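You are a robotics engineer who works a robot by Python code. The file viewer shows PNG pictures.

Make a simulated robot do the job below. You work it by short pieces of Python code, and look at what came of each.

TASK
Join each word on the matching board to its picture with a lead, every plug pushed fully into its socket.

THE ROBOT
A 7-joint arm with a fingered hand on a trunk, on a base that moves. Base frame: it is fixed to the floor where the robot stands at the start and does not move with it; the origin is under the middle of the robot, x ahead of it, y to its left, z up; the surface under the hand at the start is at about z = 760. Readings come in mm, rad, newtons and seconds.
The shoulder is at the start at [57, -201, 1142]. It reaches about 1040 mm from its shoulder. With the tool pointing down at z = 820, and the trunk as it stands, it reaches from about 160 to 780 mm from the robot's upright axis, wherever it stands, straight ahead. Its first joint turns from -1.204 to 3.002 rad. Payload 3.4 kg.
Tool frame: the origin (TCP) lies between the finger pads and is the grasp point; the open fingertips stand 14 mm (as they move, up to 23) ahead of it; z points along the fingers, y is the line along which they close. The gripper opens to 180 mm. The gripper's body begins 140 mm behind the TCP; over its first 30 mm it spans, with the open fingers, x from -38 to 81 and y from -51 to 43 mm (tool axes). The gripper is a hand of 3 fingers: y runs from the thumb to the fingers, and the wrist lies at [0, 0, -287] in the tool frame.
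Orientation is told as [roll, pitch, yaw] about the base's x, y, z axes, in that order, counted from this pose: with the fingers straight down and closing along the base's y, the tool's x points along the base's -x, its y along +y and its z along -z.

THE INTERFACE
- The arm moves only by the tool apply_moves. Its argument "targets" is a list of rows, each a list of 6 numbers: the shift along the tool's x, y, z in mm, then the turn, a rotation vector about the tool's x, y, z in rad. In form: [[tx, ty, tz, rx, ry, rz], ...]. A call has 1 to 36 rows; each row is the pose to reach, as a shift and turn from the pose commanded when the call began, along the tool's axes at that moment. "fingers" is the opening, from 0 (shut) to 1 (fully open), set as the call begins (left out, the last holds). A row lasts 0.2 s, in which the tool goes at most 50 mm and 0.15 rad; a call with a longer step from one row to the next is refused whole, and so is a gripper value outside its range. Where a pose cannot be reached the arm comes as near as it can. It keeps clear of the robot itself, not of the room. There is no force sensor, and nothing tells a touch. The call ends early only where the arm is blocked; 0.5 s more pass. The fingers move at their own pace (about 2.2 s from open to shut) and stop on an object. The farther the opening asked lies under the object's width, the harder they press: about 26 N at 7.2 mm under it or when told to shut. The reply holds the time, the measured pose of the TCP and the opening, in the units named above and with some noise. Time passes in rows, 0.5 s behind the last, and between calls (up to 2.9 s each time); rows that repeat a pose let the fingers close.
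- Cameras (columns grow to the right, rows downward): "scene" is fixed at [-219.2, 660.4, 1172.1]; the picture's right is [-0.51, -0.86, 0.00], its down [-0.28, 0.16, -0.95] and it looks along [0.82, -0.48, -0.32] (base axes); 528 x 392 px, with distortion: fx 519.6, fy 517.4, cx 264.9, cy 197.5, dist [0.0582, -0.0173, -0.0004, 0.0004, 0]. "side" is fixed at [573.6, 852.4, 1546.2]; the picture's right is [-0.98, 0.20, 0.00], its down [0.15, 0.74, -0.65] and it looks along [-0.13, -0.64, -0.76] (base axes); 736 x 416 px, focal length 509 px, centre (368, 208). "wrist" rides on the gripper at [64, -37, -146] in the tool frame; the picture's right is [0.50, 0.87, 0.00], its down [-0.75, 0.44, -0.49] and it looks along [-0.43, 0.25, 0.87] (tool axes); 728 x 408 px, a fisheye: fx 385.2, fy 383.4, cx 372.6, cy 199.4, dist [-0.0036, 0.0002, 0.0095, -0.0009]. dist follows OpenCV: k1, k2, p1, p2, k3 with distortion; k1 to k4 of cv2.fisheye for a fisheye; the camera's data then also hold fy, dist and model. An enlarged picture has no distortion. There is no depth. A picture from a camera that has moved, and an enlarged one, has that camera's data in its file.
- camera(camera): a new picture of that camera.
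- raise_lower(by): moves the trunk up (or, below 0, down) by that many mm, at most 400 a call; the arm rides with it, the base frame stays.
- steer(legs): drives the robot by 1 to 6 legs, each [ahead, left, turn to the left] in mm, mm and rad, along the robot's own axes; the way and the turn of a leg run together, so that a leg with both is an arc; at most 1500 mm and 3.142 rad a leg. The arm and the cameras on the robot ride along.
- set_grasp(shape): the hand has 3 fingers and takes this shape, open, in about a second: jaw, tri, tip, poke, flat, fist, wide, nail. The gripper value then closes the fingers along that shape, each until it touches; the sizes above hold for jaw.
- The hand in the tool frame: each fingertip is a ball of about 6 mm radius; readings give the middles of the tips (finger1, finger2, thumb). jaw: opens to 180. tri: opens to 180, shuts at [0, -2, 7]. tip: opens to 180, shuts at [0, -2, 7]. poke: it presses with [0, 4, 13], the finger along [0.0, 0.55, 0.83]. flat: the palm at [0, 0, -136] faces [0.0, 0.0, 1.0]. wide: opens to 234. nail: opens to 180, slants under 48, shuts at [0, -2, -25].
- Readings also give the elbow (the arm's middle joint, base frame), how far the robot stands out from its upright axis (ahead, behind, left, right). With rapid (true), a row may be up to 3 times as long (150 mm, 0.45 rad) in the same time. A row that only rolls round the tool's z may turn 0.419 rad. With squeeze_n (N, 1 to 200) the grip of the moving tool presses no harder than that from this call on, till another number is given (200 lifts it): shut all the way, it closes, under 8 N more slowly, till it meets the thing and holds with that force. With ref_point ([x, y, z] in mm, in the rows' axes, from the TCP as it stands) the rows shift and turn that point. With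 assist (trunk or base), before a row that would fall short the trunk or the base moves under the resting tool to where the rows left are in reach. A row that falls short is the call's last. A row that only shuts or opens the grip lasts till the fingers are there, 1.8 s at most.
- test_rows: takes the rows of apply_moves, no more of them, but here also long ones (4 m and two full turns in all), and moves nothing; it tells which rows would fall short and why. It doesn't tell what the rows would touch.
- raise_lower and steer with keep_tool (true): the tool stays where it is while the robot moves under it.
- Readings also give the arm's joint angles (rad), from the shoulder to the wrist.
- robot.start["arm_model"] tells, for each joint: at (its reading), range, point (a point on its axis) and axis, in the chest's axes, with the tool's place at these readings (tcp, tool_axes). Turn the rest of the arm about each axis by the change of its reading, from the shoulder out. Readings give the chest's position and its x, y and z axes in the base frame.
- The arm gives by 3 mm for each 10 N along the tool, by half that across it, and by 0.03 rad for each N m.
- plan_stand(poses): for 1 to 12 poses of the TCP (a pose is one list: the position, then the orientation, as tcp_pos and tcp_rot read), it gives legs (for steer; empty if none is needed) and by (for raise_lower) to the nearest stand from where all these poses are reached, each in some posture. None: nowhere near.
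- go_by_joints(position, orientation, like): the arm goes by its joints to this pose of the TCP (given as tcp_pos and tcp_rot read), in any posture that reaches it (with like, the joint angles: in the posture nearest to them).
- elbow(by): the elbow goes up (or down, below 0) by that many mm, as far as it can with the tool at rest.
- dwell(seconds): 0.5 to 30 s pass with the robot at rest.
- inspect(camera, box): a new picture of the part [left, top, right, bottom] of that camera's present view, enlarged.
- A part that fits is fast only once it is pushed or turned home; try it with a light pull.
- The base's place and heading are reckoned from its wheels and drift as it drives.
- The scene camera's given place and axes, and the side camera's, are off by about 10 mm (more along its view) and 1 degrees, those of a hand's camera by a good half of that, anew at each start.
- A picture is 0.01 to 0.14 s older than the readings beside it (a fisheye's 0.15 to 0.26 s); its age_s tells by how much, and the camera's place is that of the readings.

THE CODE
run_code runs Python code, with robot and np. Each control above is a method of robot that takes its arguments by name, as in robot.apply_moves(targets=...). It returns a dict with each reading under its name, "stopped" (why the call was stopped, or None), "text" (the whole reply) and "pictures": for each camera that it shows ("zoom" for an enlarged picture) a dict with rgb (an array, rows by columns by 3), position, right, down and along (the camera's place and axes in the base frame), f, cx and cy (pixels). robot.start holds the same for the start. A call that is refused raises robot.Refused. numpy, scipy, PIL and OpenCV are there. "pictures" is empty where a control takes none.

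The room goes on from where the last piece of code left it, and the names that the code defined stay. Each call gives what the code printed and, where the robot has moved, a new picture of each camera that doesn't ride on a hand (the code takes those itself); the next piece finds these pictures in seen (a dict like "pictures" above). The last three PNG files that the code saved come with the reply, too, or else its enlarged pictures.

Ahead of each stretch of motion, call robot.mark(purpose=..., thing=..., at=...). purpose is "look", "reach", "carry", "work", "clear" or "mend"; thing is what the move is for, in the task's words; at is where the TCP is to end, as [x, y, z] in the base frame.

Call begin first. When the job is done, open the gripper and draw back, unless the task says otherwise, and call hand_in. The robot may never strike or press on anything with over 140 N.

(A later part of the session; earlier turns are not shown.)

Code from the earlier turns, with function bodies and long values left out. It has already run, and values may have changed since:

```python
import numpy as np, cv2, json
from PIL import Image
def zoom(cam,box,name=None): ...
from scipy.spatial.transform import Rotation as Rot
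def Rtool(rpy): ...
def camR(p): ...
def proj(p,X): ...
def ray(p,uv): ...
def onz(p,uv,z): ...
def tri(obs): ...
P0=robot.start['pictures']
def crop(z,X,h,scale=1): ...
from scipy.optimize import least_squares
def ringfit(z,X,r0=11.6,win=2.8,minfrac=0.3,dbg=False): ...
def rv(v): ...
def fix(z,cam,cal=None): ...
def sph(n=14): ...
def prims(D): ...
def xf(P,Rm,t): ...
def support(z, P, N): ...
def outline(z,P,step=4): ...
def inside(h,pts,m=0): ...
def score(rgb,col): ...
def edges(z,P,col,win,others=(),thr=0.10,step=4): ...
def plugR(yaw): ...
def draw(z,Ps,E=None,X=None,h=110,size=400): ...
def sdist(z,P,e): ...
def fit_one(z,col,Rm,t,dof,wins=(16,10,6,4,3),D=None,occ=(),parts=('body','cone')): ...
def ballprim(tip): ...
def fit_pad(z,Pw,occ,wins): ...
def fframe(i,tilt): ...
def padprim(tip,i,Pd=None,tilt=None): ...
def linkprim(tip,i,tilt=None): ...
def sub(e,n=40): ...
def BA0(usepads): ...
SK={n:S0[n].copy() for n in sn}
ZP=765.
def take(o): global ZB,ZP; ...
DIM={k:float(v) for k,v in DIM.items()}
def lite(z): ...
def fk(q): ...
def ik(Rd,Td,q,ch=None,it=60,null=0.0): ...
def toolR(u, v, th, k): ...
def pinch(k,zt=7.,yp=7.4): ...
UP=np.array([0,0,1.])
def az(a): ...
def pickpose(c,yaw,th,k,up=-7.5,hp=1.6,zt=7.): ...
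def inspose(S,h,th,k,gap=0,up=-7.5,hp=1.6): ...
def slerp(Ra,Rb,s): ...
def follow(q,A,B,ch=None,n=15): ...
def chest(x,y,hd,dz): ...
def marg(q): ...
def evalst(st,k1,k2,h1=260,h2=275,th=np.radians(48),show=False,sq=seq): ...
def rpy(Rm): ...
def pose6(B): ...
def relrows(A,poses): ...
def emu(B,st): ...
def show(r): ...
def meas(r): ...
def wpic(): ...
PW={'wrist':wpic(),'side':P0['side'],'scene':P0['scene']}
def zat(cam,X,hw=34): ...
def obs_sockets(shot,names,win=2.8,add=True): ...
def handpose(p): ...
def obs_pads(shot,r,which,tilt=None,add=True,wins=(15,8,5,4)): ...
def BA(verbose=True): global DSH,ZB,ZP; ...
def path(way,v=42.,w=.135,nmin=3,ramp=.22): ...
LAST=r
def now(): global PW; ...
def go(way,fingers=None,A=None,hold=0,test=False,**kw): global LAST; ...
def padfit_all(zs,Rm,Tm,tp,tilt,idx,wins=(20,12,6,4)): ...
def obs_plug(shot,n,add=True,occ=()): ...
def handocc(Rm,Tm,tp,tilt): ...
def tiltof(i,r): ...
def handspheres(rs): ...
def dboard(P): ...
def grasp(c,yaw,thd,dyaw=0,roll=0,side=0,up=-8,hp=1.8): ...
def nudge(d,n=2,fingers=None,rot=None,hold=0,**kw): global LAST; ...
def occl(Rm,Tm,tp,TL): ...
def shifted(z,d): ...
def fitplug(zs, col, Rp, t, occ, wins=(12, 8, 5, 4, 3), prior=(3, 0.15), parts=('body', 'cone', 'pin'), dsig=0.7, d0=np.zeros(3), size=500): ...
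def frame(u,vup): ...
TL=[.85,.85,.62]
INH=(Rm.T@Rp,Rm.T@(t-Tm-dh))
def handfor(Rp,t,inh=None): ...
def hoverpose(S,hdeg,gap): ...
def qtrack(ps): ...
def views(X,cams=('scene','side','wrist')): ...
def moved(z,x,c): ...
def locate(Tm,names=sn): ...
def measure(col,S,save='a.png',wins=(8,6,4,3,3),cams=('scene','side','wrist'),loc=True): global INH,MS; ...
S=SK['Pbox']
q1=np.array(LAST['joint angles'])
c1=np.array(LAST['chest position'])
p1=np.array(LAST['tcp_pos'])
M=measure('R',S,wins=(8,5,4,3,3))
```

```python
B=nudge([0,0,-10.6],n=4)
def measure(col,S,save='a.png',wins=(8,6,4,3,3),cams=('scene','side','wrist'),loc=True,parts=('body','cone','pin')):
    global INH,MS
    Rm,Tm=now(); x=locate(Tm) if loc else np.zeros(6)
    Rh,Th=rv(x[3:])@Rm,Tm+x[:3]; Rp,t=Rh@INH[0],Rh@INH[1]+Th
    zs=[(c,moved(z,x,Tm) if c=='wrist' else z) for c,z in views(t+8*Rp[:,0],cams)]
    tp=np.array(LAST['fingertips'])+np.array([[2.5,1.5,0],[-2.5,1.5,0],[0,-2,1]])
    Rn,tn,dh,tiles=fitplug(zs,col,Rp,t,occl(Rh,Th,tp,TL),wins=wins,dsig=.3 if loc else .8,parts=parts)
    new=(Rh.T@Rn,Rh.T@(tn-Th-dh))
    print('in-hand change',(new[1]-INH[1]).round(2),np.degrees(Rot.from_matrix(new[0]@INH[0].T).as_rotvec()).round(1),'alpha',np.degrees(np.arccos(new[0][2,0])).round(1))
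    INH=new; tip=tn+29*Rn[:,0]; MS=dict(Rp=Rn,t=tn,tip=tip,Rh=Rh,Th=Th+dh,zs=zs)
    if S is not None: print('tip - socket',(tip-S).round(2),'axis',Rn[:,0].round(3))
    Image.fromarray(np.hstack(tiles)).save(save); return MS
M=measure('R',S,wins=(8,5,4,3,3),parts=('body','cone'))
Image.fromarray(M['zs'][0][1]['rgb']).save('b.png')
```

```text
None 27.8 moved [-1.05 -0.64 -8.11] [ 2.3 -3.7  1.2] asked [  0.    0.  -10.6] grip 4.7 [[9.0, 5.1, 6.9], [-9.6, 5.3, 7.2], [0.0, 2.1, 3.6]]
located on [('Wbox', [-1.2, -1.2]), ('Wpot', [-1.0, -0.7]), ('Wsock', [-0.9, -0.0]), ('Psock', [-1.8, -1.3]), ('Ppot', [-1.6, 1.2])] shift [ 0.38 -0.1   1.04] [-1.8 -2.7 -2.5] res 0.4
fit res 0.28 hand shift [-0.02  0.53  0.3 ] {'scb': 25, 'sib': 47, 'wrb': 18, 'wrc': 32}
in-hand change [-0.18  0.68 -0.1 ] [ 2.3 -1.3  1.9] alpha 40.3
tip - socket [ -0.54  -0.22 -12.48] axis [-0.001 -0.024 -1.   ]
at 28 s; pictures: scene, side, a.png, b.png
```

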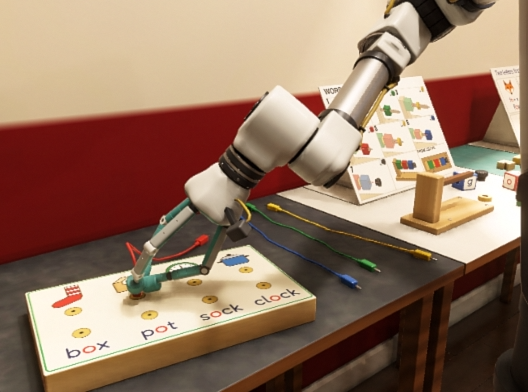

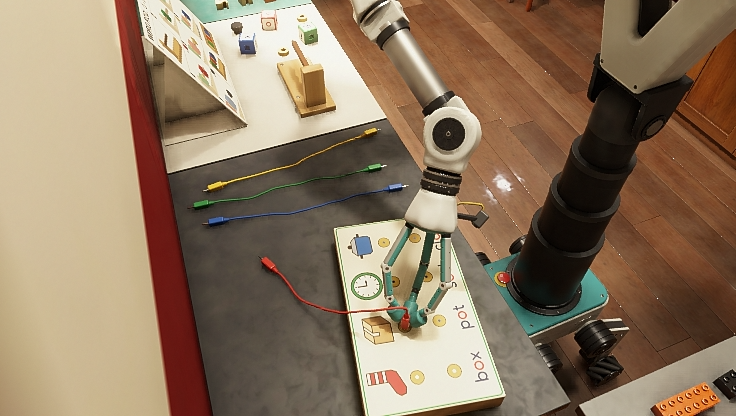

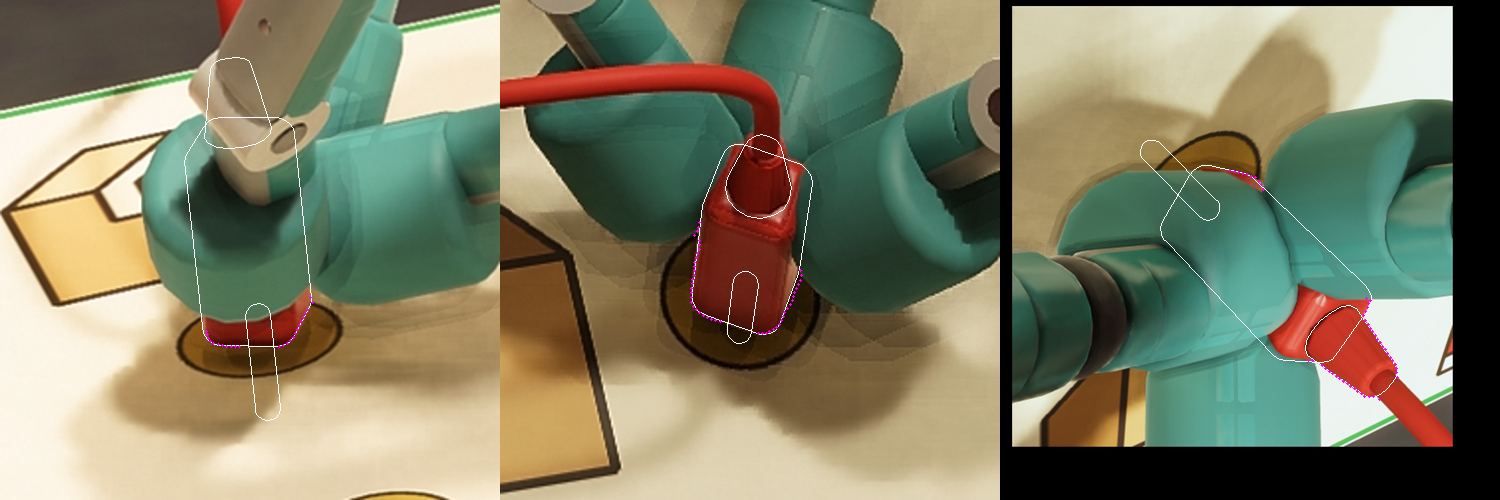

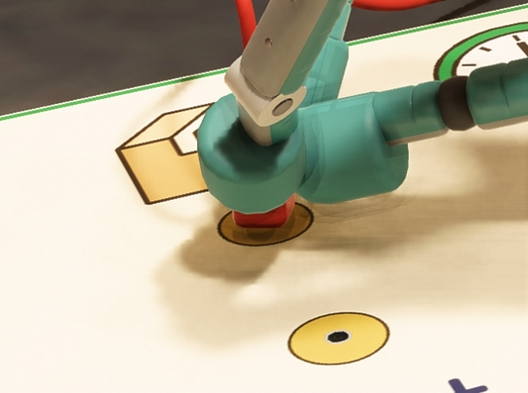

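```python
def gap(col,S,yawdeg,occ=(),cams=('scene','side'),g0=1.,save=None,wins=(8,5,3,3),size=450):
    # plug standing on the socket's axis: fit gap under the shoulder, yaw and a small lean about the mouth
    pr=prims(DIM); x=np.array([g0,np.radians(yawdeg),0,0,0,0]); zs=views(S+[0,0,15],cams)
    def pose(y):
        Rn=rv([y[2],y[3],0])@frame(-UP,az(y[1])); return Rn,S+[y[4],y[5],0]-Rn[:,0]*(15+y[0])
    for win in wins:
        Pw={k:xf(v,*pose(x)) for k,v in pr.items() if k!='pin'}; E=[]
        for cam,z in zs:
            sc=z['f']/((S-z['position'])@z['along'])/4.2
            for k in Pw:
                e,n=edges(z,Pw[k],col,win*sc,[Pw[j] for j in Pw if j!=k]+list(occ),step=2*sc)
                if len(e): E.append((cam,z,k,e,sc))
        s=least_squares(lambda y:np.r_[np.concatenate([sdist(z,xf(pr[k],*pose(y)),e)/sc/1.5 for cam,z,k,e,sc in E]),y[2:4]/.02,y[4:]/.15],x,loss='soft_l1',f_scale=.7,x_scale=[1,.05,.03,.03,1,1],max_nfev=15); x=s.x
    print('gap',x[0].round(2),'yaw',np.degrees(x[1]).round(0),'lean',np.degrees(x[2:4]).round(1),x[4:].round(2),'res',np.median(np.abs(s.fun)).round(2),{c[:2]+k[0]:len(e) for c,_,k,e,_ in E})
    tiles=[draw(z,[xf(pr[k],*pose(x)) for k in ('body','cone')],{j:(e,e) for j,(c,_,k,e,_) in enumerate(E) if c==cam},S+[0,0,15],int(30*z['f']/((S-z['position'])@z['along'])),size) for cam,z in zs]
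    if save: Image.fromarray(np.hstack(tiles)).save(save)
    return x[0],tiles
def curocc():
    Rm,Tm=now(); return occl(Rm,Tm,np.array(LAST['fingertips'])+np.array([[2.5,1.5,0],[-2.5,1.5,0],[0,-2,1]]),TL)
gap('R',S,240,curocc(),save='a.png')
B=nudge([0,0,-2.5],n=2)
gap('R',S,240,curocc(),save='b.png')
M=measure('R',S,wins=(8,5,4,3,3),parts=('body','cone'),save='c.png')
```

```text
gap 1.49 yaw 237.0 lean [-0.3 -0.6] [-0.47  0.24] res 0.33 {'scb': 39, 'sib': 69}
None 28.5 moved [ 0.43  0.52 -0.95] [-0.2 -0.6  0.3] asked [ 0.   0.  -2.5] grip 5.0 [[9.0, 5.1, 6.9], [-9.6, 5.3, 7.2], [0.0, 2.1, 3.6]]
gap 0.47 yaw 237.0 lean [-0.4 -0.2] [-0.32  0.34] res 0.3 {'scb': 38, 'sib': 67}
located on [('Wbox', [-0.9, -0.5]), ('Wpot', [-0.7, -0.3]), ('Wsock', [-0.6, 0.2]), ('Psock', [-1.3, -0.5]), ('Ppot', [-1.1, 1.3])] shift [ 0.24 -0.37  0.76] [-2.3 -1.2 -2.8] res 0.2
fit res 0.26 hand shift [-0.02  0.52  0.64] {'scb': 24, 'sib': 46, 'wrb': 17, 'wrc': 33}
in-hand change [-0.06 -0.05  0.09] [ 1.1  1.1 -0.8] alpha 41.4
tip - socket [ -0.65  -0.42 -13.47] axis [-0.016 -0.039 -0.999]
at 28 s; pictures: scene, side, a.png, b.png, c.png
```

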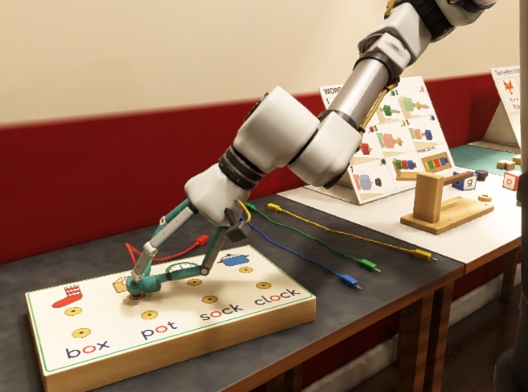

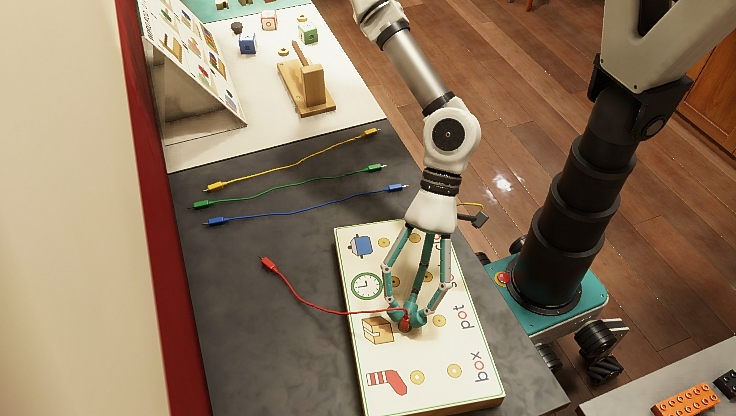

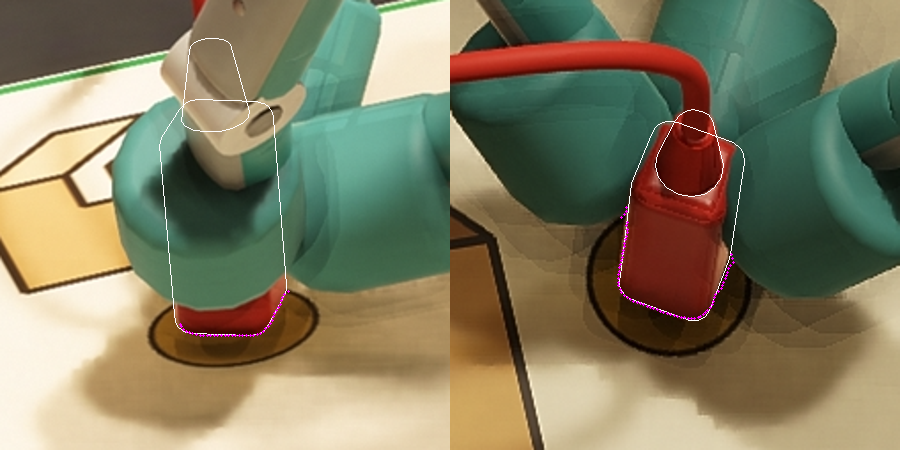

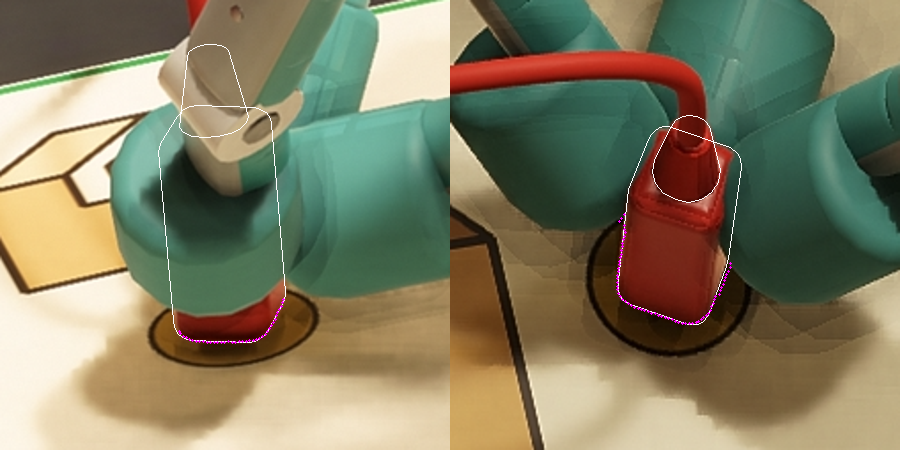

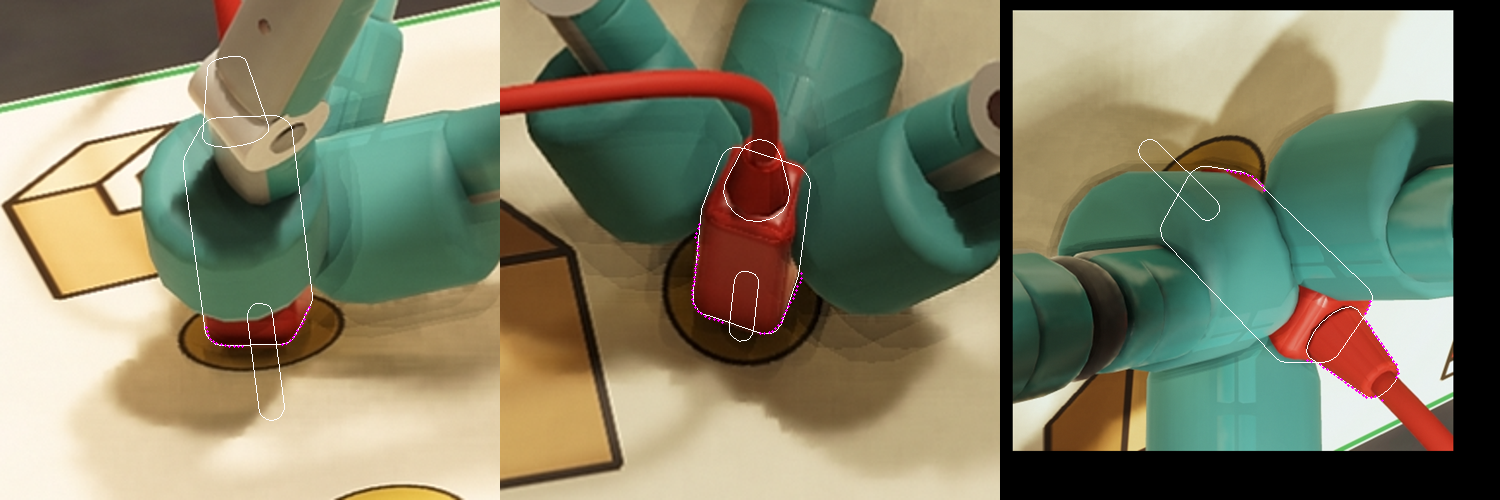

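```python
B=nudge([0,0,-1.6],n=1)
gap('R',S,237,curocc(),save='a.png',g0=.3)
M=measure('R',S,wins=(5,4,3,3),parts=('body','cone'),save='c.png')
```

```text
None 28.8 moved [ 0.07 -0.08 -0.32] [ 1.1 -0.9  0.2] asked [ 0.   0.  -1.6] grip 5.1 [[9.0, 5.1, 6.9], [-9.6, 5.3, 7.2], [0.0, 2.1, 3.6]]
gap 0.44 yaw 236.0 lean [-0.4 -0.2] [-0.3   0.36] res 0.31 {'scb': 37, 'sib': 67}
located on [('Wbox', [-0.9, -0.8]), ('Wpot', [-0.7, -0.4]), ('Wsock', [-0.6, 0.2]), ('Psock', [-1.3, -0.7]), ('Ppot', [-1.2, 1.4])] shift [ 0.2  -0.35  0.88] [-2.2 -0.8 -2.8] res 0.4
fit res 0.28 hand shift [-0.02  0.52  0.61] {'scb': 24, 'sib': 46, 'wrb': 17, 'wrc': 33}
in-hand change [ 0.02  0.15 -0.15] [0.1 0.1 0.1] alpha 41.4
tip - socket [ -0.67  -0.39 -13.48] axis [-0.018 -0.037 -0.999]
at 29 s; pictures: scene, side, a.png, c.png
```

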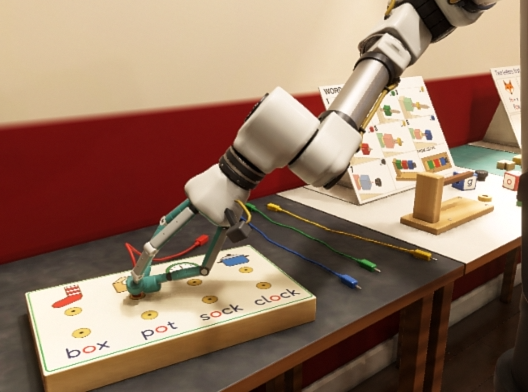

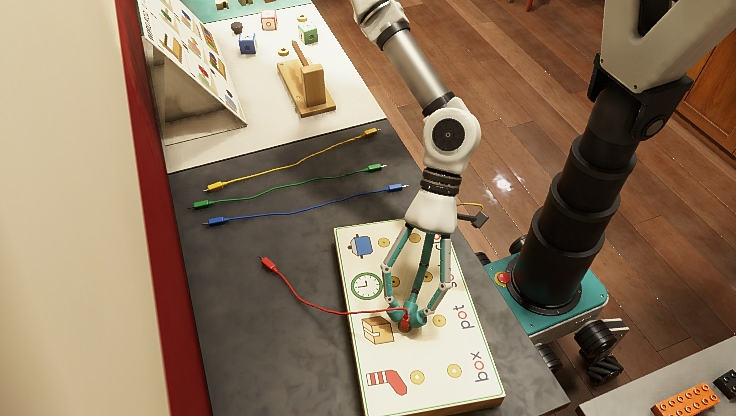

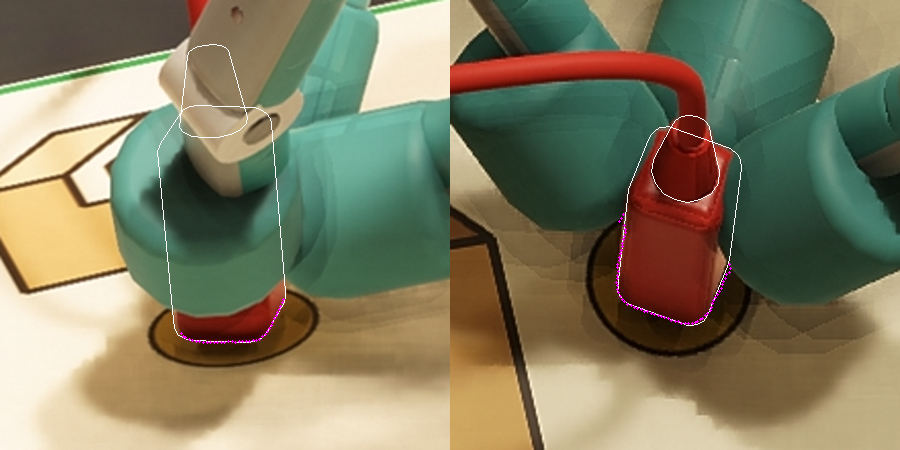

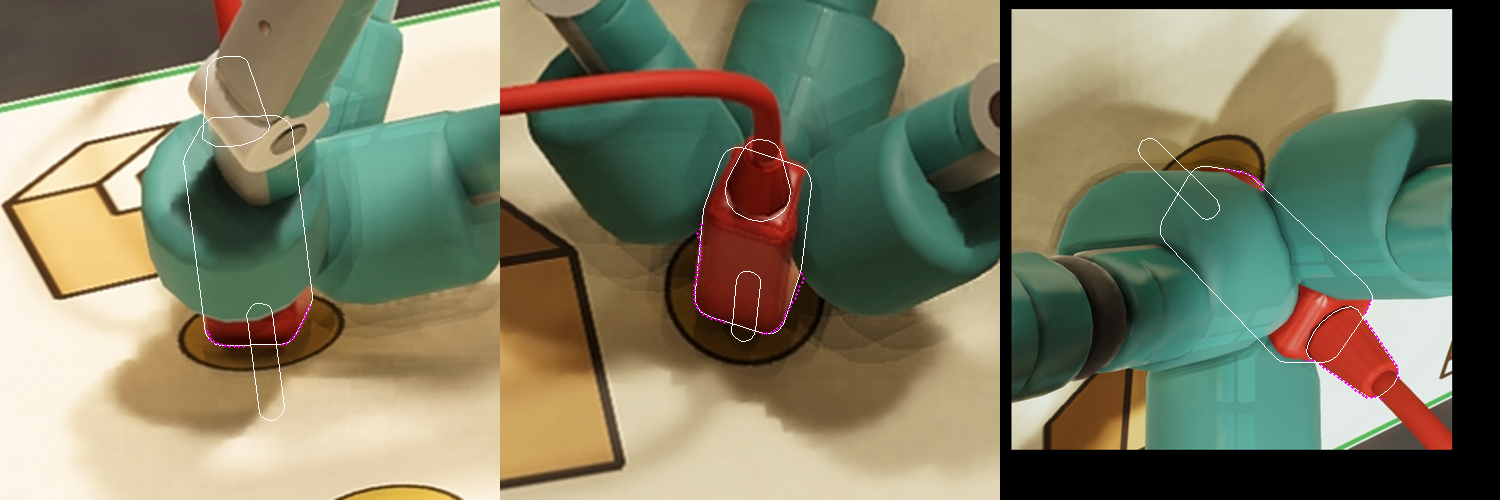

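```python
def findplug(col,uv_side,yawdeg=None,cams=('side','scene'),X=None,yaw=None,occ=(),save='a.png',wins=(14,10,6,4,3),prior=(8,.3)):
    if X is None: X=onz(fix(P0['side'],'side'),uv_side,ZP)[0]; yaw=np.radians(yawdeg)
    zs=views(X,cams)
    # flat on the table: x, y, yaw
    pr=prims(DIM); x=np.array([0,0,0.,0,0,0]); 
    Z=lambda cam,z,y: shifted(z,y[3:]) if cam=='wrist' else z
    for it,win in enumerate(wins):
        Pw={k:xf(v,plugR(yaw+x[2]),X+[x[0],x[1],0]) for k,v in pr.items()}; E=[]
        for cam,z in zs:
            sc=z['f']/((X-z['position'])@z['along'])/4.2
            for k in Pw:
                if k=='pin' and it<len(wins)-2: continue
                e,n=edges(Z(cam,z,x),Pw[k],col if k!='pin' else 'M',win*sc,[Pw[j] for j in Pw if j!=k]+list(occ),step=3*sc)
                if len(e): E.append((cam,z,k,e,sc))
        s=least_squares(lambda y:np.r_[np.concatenate([sdist(Z(cam,z,y),xf(pr[k],plugR(yaw+y[2]),X+[y[0],y[1],0]),e)/sc/1.5 for cam,z,k,e,sc in E]),y[:2]/prior[0],y[2]/prior[1],y[3:]/1.],x,loss='soft_l1',f_scale=.7,x_scale=[1,1,.03,1,1,1],max_nfev=15); x=s.x
    c=X+[x[0],x[1],0]; yw=yaw+x[2]
    print('plug',c.round(1),'yaw',np.degrees(yw).round(1),'hand shift',x[3:].round(2),'res',np.median(np.abs(s.fun)).round(2),{c_[:2]+k[0]:len(e) for c_,_,k,e,_ in E})
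    tiles=[draw(Z(cam,z,x),[xf(v,plugR(yw),c) for v in pr.values()],{j:(e,e) for j,(c_,_,k,e,_) in enumerate(E) if c_==cam},c,int(38*z['f']/((c-z['position'])@z['along'])),450) for cam,z in zs]
    Image.fromarray(np.hstack(tiles)).save(save); return c,yw,x[3:]
e_=onz(fix(P0['side'],'side'),[(262,259),(276,269)],ZP); d=e_[0]-e_[1]
c,yw,_=findplug('R',(269,264),np.degrees(np.arctan2(d[1],d[0])))
zoom('side',[240,230,460,354],'b.png');
```

```text
plug [648.  289.8 766.7] yaw -54.6 hand shift [0. 0. 0.] res 0.5 {'sib': 94, 'sip': 27, 'sic': 21, 'scb': 79, 'scp': 12, 'scc': 13}
at 29 s; pictures: a.png, b.png
```

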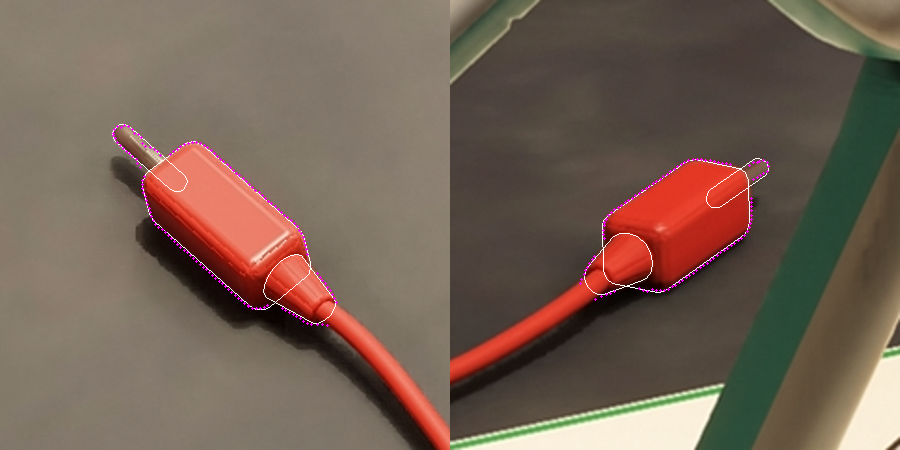

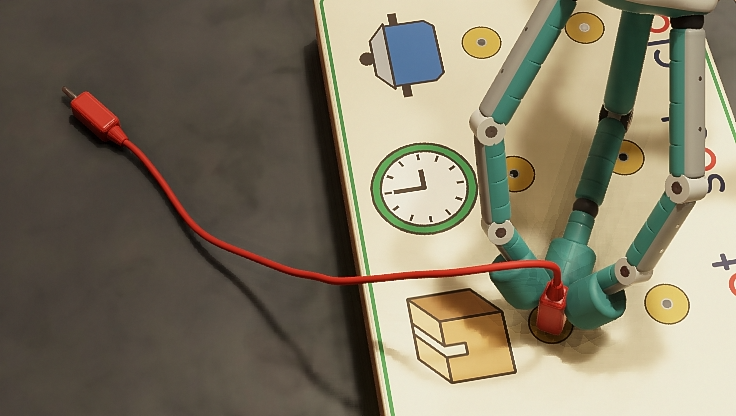

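```python
def leave(hdeg,way,lag=(0,0,6.5),fingers=24,back=(40,42),test=False,v=40,w=.13):
    global LAST
    A=now(); C=(A[0],A[1]-np.array(lag,float)); hh=az(np.radians(hdeg))
    pre=[(A[0],A[1]-np.array(lag)*.45),A,(A[0],A[1]+hh*1.5+[0,0,1.])]
    r1=(A[0],A[1]+hh*back[0]+[0,0,back[1]])
    ps=pre+path([pre[-1],r1]+list(way),v=v,w=w); rows=relrows(C,ps); assert len(rows)<=36,len(rows)
    tx=robot.test_rows(targets=rows)['text']
    if test or not tx.startswith('every row'): print('NOT MOVED',len(rows),tx); return ps
    LAST=robot.apply_moves(targets=rows,fingers=fingers/180); show(LAST)
    B=now(); print('rows',len(rows),'off aim',(B[1]-ps[-1][1]).round(2),(Rot.from_matrix(B[0]@ps[-1][0].T).as_rotvec()*1000).round(1)); return ps
def report(ps,rs=(18,18,18),obst=()):
    for p in ps:
        Hs=xf(handspheres(rs),*p); s_=f'{p[1].round(0)} board {dboard(Hs).min():.0f} table {(Hs[:,2]-Hs[:,3]).min()-760:.0f}'
        for nm,P in obst: s_+=f' {nm} {(np.linalg.norm(Hs[:,None,:3]-P[None,:,:3],axis=2)-Hs[:,3:]-P[None,:,3]).min():.0f}'
        print(s_)
def standing(n): return np.array([[*(SK[n]+[0,0,z]),r] for z,r in ((6,8),(15,8),(24,8),(33,5),(40,3),(48,2))])
G=grasp(c,yw,46,hp=.7); pre=(G[0],G[1]+[0,0,24]-5*az(yw))
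A=now(); m1=(slerp(A[0],G[0],.35),np.array([500,375,925.])); m2=(slerp(A[0],G[0],.88),pre[1]+[-25,22,55])
ps=leave(240,[m1,m2,pre],test=True); qtrack(ps+[G]); report(ps+[G],obst=[('Pbox',standing('Pbox'))])
```

```text
NOT MOVED 22 every row is in reach
fingertips at the last pose, as now bent (base frame): [[635.0, 294.0, 794.0], [649.0, 305.0, 794.0], [642.0, 299.0, 799.0]]
q end [ 1.36 -0.17 -2.32  0.99  1.23 -1.49 -0.59] min margin 0.22 elbow [ 376.  193. 1177.] wrist [524. 465. 977.]
[430. 467. 820.] board -3 table 37 Pbox 1
[430. 467. 823.] board -0 table 40 Pbox 0
[429. 466. 824.] board 1 table 41 Pbox 1
[426. 462. 829.] board 6 table 46 Pbox 3
[416. 449. 846.] board 22 table 63 Pbox 20
[411. 426. 873.] board 49 table 90 Pbox 47
[428. 408. 895.] board 73 table 113 Pbox 64
[448. 397. 908.] board 87 table 127 Pbox 78
[467. 389. 917.] board 97 table 138 Pbox 91
[484. 382. 923.] board 105 table 145 Pbox 104
[499. 376. 925.] board 108 table 149 Pbox 114
[512. 369. 924.] board 108 table 148 Pbox 119
[526. 363. 921.] board 104 table 144 Pbox 124
[540. 357. 916.] board 98 table 138 Pbox 130
[555. 351. 908.] board 92 table 130 Pbox 137
[571. 345. 898.] board 86 table 119 Pbox 138
[586. 338. 885.] board 81 table 106 Pbox 139
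[602. 330. 871.] board 71 table 92 Pbox 143
[617. 321. 855.] board 65 table 76 Pbox 147
[630. 310. 828.] board 54 table 50 Pbox 132
[638. 303. 808.] board 39 table 30 Pbox 123
[640. 300. 802.] board 36 table 24 Pbox 117
[643. 296. 778.] board 28 table -0 Pbox 98
at 29 s; pictures: scene, side
```

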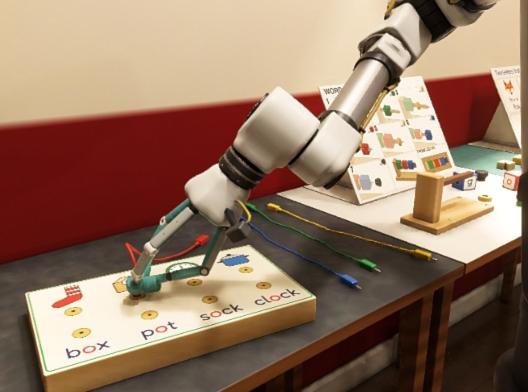

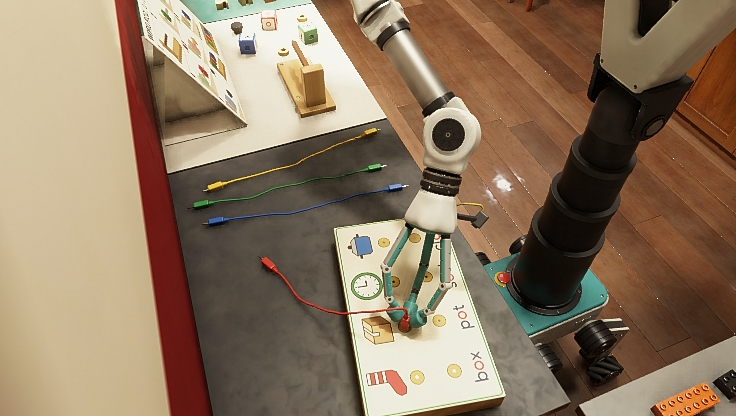

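```python
def leave(hdeg,way,lag=(0,0,6.5),fingers=23,back=(40,46),test=False,v=40,w=.13):
    global LAST
    A=now(); C=(A[0],A[1]-np.array(lag,float)); hh=az(np.radians(hdeg))
    pre=[A,(A[0],A[1]+hh*1.5+[0,0,2.5])]
    r1=(A[0],A[1]+hh*back[0]+[0,0,back[1]])
    ps=pre+path([pre[-1],r1]+list(way),v=v,w=w); rows=relrows(C,ps); assert len(rows)<=36,len(rows)
    tx=robot.test_rows(targets=rows)['text']
    if test or not tx.startswith('every row'): print('NOT MOVED',len(rows),tx); return ps
    LAST=robot.apply_moves(targets=rows,fingers=fingers/180); show(LAST)
    B=now(); print('rows',len(rows),'off aim',(B[1]-ps[-1][1]).round(2),(Rot.from_matrix(B[0]@ps[-1][0].T).as_rotvec()*1000).round(1)); return ps
robot.mark(purpose='reach',thing="red lead's second plug",at=pre[1].round().tolist())
ps=leave(240,[m1,m2,pre])
def openocc():
    Rm,Tm=now(); return occl(Rm,Tm,np.array(LAST['fingertips']),[.76,.76,.55])
gap('R',SK['Pbox'],237,save='b.png',g0=.3)
c,yw,dh=findplug('R',None,X=c,yaw=yw,cams=('side','scene','wrist'),occ=openocc())
Image.fromarray(PW['wrist']['rgb']).save('c.png')
```

```text
{'stopped': None, 'time': 33.5, 'tcp_pos': [641.2, 302.1, 803.7], 'tcp_rot': [-0.806, 0.009, 0.616], 'grip_width': 23.2, 'fingertips': [[16.7, 9.0, 6.9], [-15.9, 8.9, 7.0], [-0.8, -17.5, 7.3]], 'joint angles': [1.384, -0.117, -2.21, 1.084, 1.164, -1.585, -0.588], 'elbow': [386.2, 176.5, 1184.4], 'robot x, y, heading': [-27.5, 232.7, 0.2], 'chest position': [-12.2, 231.1, 1282.6]}
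rows 21 off aim [-0.33  1.31  0.73] [-6.7  5.8 -1.6]
gap 0.19 yaw 244.0 lean [-0.8 -1.1] [ 0.49 -0.11] res 0.32 {'scb': 134, 'scc': 35, 'sib': 132, 'sic': 10}
plug [647.9 290.  766.7] yaw -54.5 hand shift [-0.91  0.61  1.33] res 0.38 {'sib': 63, 'sip': 26, 'sic': 21, 'scb': 44, 'scc': 12, 'wrb': 64, 'wrp': 27, 'wrc': 27}
at 33 s; pictures: scene, side, b.png, a.png, c.png
```

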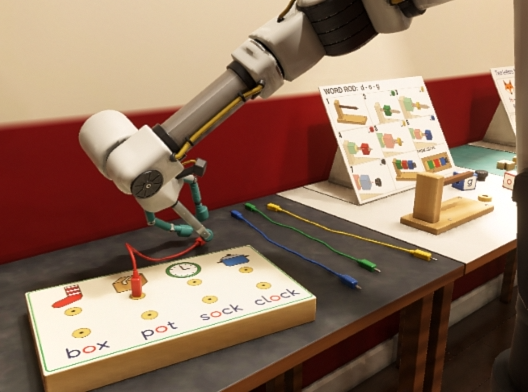

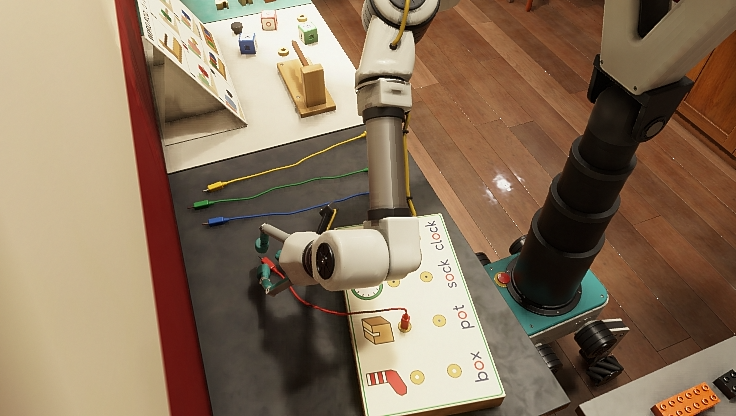

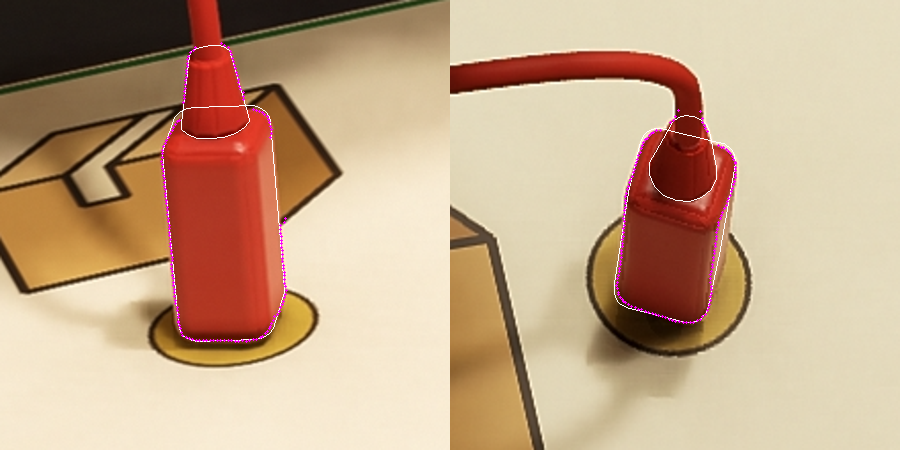

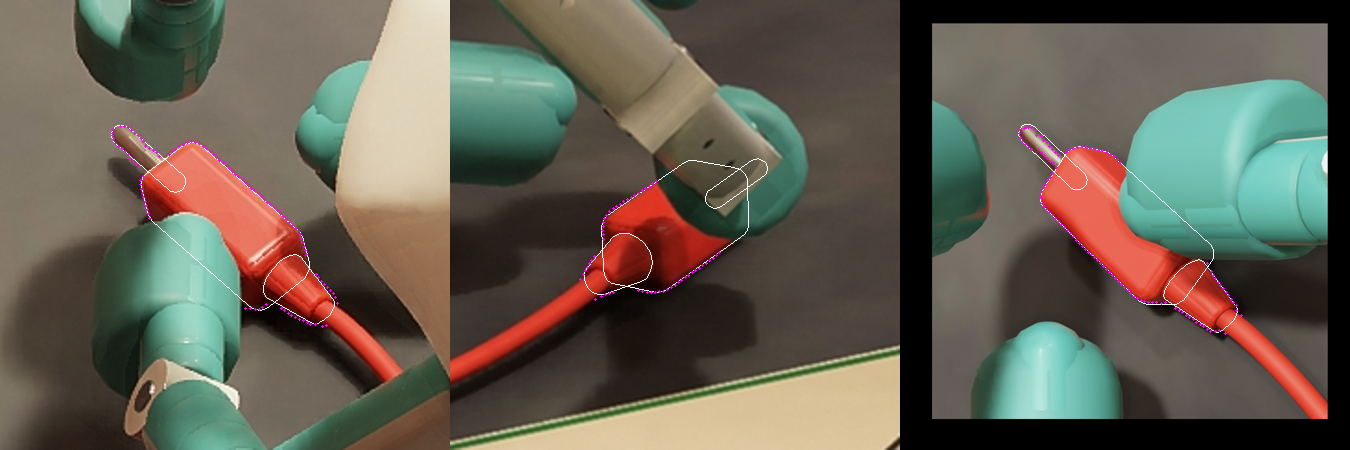

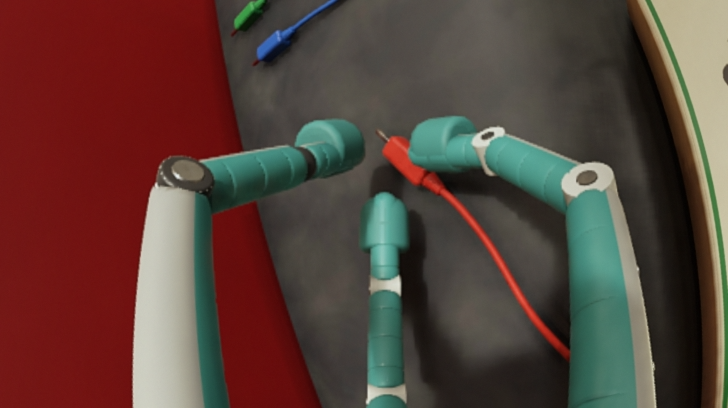

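```python
def descend(col,c,yw,dh,thd=46,hp=.7,**kw):
    G=grasp(c,yw,thd,hp=hp,**kw)
    go([(G[0],G[1]-dh)],v=9,w=.03)
    c2,y2,d2=findplug(col,None,X=c,yaw=yw,cams=('side','scene','wrist'),occ=openocc(),wins=(6,4,3))
    Rm,Tm=now(); print('tips in plug frame\n',((np.array(LAST['fingertips'])@Rm.T+Tm+d2-c2)@plugR(y2)).round(1))
    return c2,y2,d2
robot.mark(purpose='reach',thing="red lead's second plug",at=grasp(c,yw,46,hp=.7)[1].round().tolist())
c,yw,dh=descend('R',c,yw,dh)
```

```text
{'stopped': None, 'time': 35.2, 'tcp_pos': [644.2, 295.6, 778.2], 'tcp_rot': [-0.806, -0.002, 0.625], 'grip_width': 23.2, 'fingertips': [[14.7, 7.4, 7.6], [-15.2, 8.4, 6.7], [-0.8, -17.5, 7.3]], 'joint angles': [1.311, -0.103, -2.176, 1.028, 1.073, -1.573, -0.609], 'elbow': [380.6, 175.3, 1157.4], 'robot x, y, heading': [-27.5, 232.7, 0.2], 'chest position': [-14.3, 230.9, 1281.5]}
rows 6 off aim [-0.71  0.13  0.08] [-4.9 -4.   5. ]
plug [647.9 290.  766.7] yaw -54.5 hand shift [ 0.5  -0.63  1.33] res 0.49 {'sib': 67, 'sic': 21, 'scb': 25, 'scp': 12, 'scc': 5, 'wrb': 75, 'wrp': 4, 'wrc': 27}
tips in plug frame
 [[ -6.1 -14.8   0.4]
 [ -7.6  15.1   0.3]
 [ 10.8   0.8  18.6]]
at 35 s; pictures: scene, side, a.png
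```

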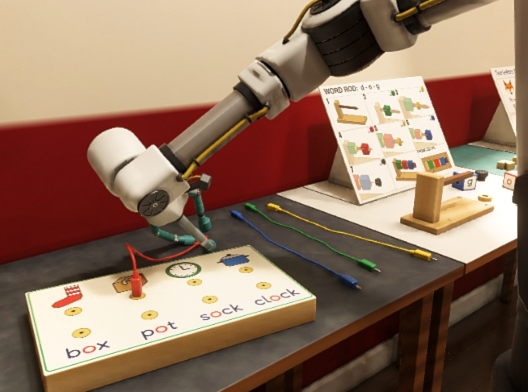

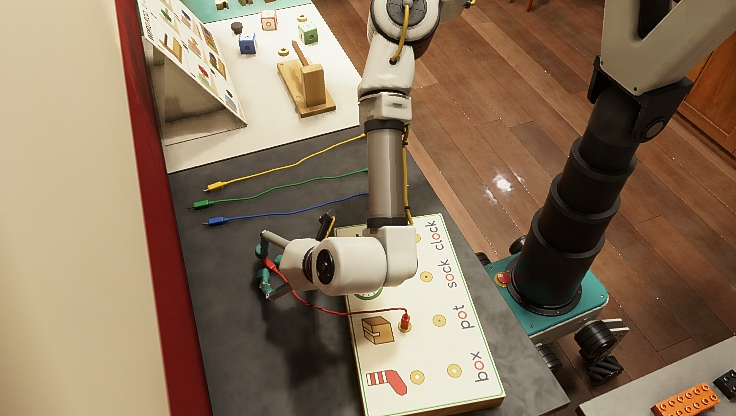

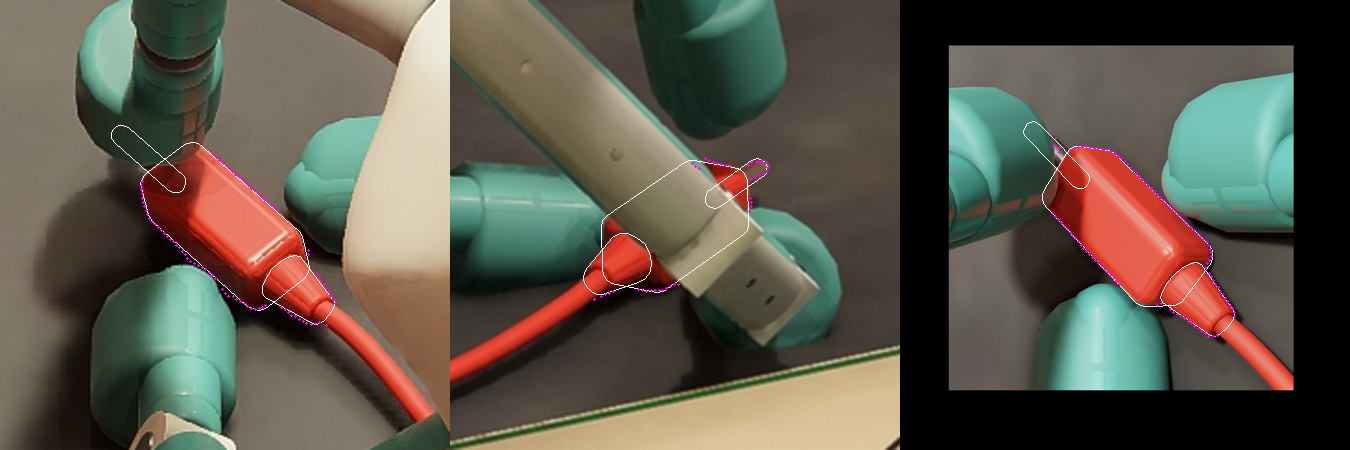

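```python
def shut(col,c,yw):
    global INH
    B=nudge([0,0,0],n=1,fingers=0)
    Rm,Tm=now(); INH=(Rm.T@plugR(yw),Rm.T@(c+1.5*az(yw)-Tm))
    ims=[]
    for cam,z in views(c): ims.append(draw(z,[],None,c,int(42*z['f']/((c-z['position'])@z['along'])),450))
    Image.fromarray(np.hstack(ims)).save('a.png')
INH1=(np.array([[-0.0,-1,0],[-.62,0,-.785],[.785,0,-.62]]),np.array([0,4.6,15.8]))
shut('R',c,yw)
```

```text
None 36.9 moved [ 2.34 -1.87  1.55] [-2.5 -2.8 -0.6] asked [0. 0. 0.] grip 9.5 [[9.5, 3.3, 6.9], [-8.7, 0.7, 7.5], [-0.1, -0.6, 1.2]]
at 37 s; pictures: scene, side, a.png
```

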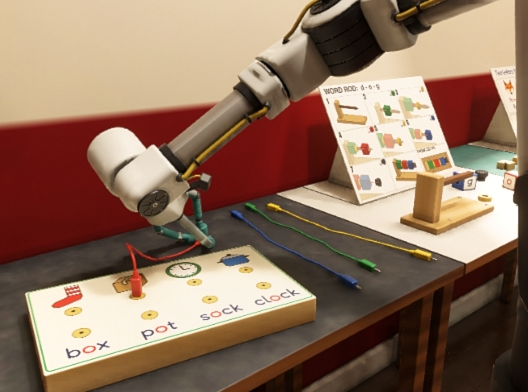

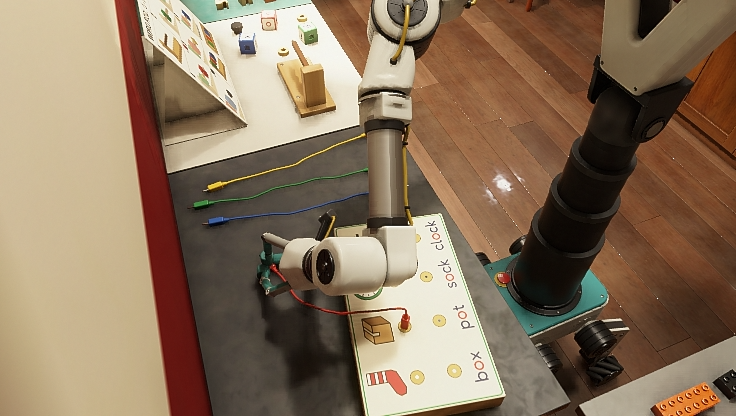

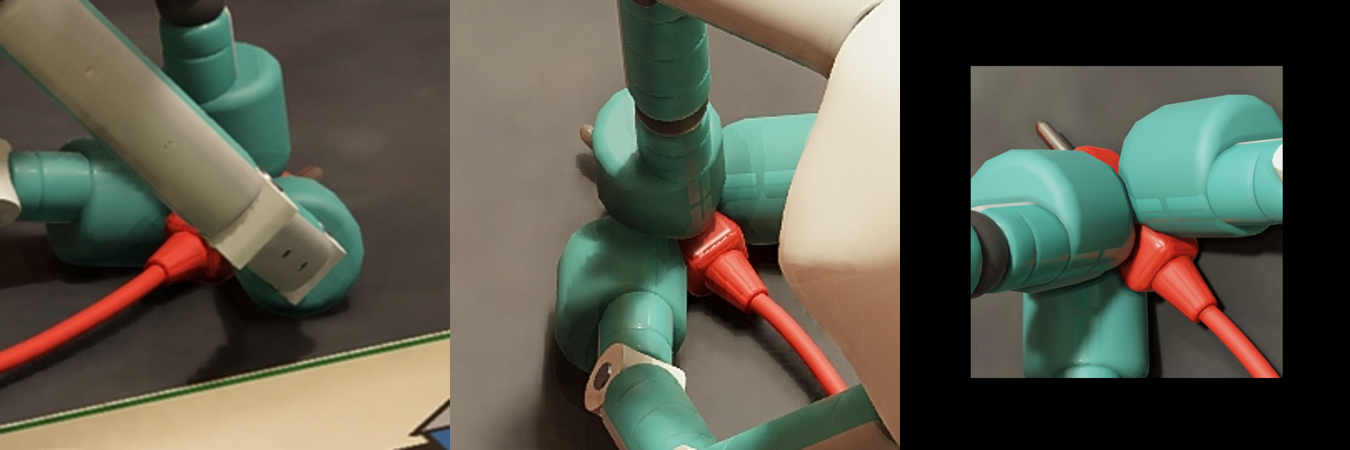

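```python
def inh_expected(al,t=(0,4.8,15.0)):
    a=np.radians(al); return np.array([[0,-1,0],[-np.sin(a),0,-np.cos(a)],[np.cos(a),0,-np.sin(a)]]),np.array(t,float)
INH=inh_expected(36)
S=SK['Wbox']; A=now(); H=hoverpose(S,225,15)
w0=(A[0],A[1]+[-3,4,30]); m1=(slerp(A[0],H[0],.3),np.array([585,400,880.])); m2=(slerp(A[0],H[0],.68),np.array([470,535,892.])); m3=(slerp(A[0],H[0],.95),H[1]+[12,3,24])
ps=go([w0,m1,m2,m3,H],test=True,v=36,w=.12); qtrack(ps); report(ps,rs=(15,15,3),obst=[('Pbox',np.vstack([standing('Pbox'),[[*(SK['Pbox']+[15,-5,62]),4]]]))])
```

```text
NOT MOVED 20 every row is in reach
fingertips at the last pose, as now bent (base frame): [[371.0, 569.0, 851.0], [383.0, 555.0, 850.0], [374.0, 558.0, 854.0]]
q end [ 1.04  0.11 -1.78  1.95  0.36 -1.4   1.38] min margin 0.3 elbow [ 364.   90. 1076.] wrist [ 254.  438. 1086.]
[645. 295. 785.] board 32 table 8 Pbox 81
[643. 298. 806.] board 41 table 29 Pbox 98
[634. 314. 834.] board 60 table 57 Pbox 108
[622. 336. 853.] board 67 table 75 Pbox 114
[611. 357. 865.] board 70 table 87 Pbox 105
[600. 376. 874.] board 73 table 95 Pbox 90
[589. 394. 879.] board 75 table 100 Pbox 79
[577. 413. 882.] board 75 table 104 Pbox 70
[562. 435. 885.] board 71 table 107 Pbox 61
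[544. 460. 887.] board 70 table 110 Pbox 50
[524. 486. 889.] board 72 table 112 Pbox 51
[502. 511. 891.] board 75 table 115 Pbox 50
[480. 529. 892.] board 77 table 117 Pbox 46
[460. 540. 892.] board 78 table 118 Pbox 48
[439. 548. 890.] board 76 table 117 Pbox 58
[419. 555. 888.] board 74 table 114 Pbox 69
[401. 559. 883.] board 69 table 109 Pbox 79
[384. 560. 877.] board 63 table 103 Pbox 78
[376. 558. 860.] board 46 table 86 Pbox 68
[373. 557. 853.] board 39 table 80 Pbox 65
at 37 s; pictures: scene, side
```

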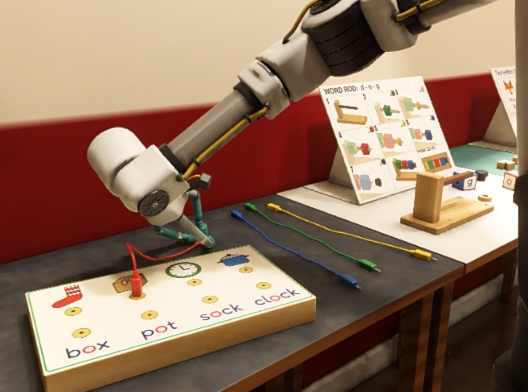

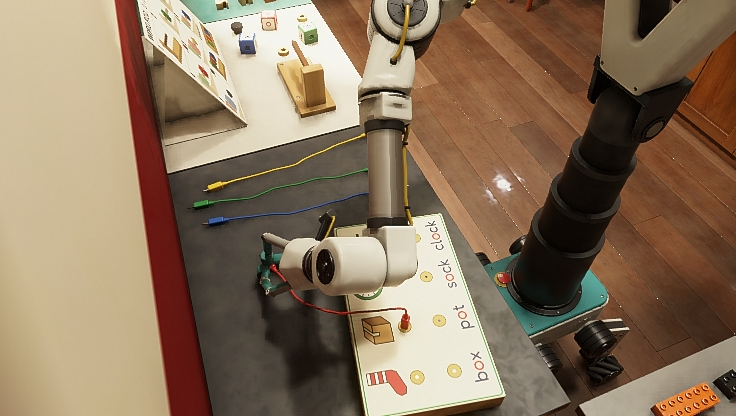

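```python
robot.mark(purpose='carry',thing="red lead's second plug to the socket of the word box",at=H[1].round().tolist())
ps=go([w0,m1,m2,m3,H],v=36,w=.12)
LAST=robot.dwell(seconds=.5); print(LAST['tcp_pos'],LAST['time'])
M=measure('R',S,wins=(14,10,6,4,3,3))
```

```text
{'stopped': None, 'time': 41.4, 'tcp_pos': [372.0, 558.7, 858.0], 'tcp_rot': [0.632, 0.009, -0.791], 'grip_width': 0.0, 'fingertips': [[3.6, 7.0, 5.5], [2.2, -14.1, 3.0], [-0.2, 5.9, 2.2]], 'joint angles': [1.021, 0.112, -1.761, 1.951, 0.337, -1.412, 1.368], 'elbow': [359.7, 91.2, 1071.0], 'robot x, y, heading': [-27.6, 232.7, 0.2], 'chest position': [-14.1, 230.3, 1284.1]}
rows 20 off aim [-2.16  0.14  1.39] [ 8.3  4.1 -3.8]
[372.0, 558.6, 857.7] 41.9
located on [('Wbox', [-3.3, -1.6]), ('Wsock', [-3.2, 0.6])] shift [1.44 0.92 1.92] [ 0.3 -0.7  0.1] res 0.1
fit res 0.75 hand shift [-0.01 -0.11 -0.1 ] {'scb': 19, 'scc': 16, 'scp': 1, 'sib': 5, 'sip': 3, 'wrc': 10, 'wrp': 6}
in-hand change [-3.38  1.19  7.29] [ -6.6 -17.8  27. ] alpha 29.3
tip - socket [ 7.8   4.71 13.03] axis [ 0.085  0.085 -0.993]
at 42 s; pictures: scene, side, a.png
```

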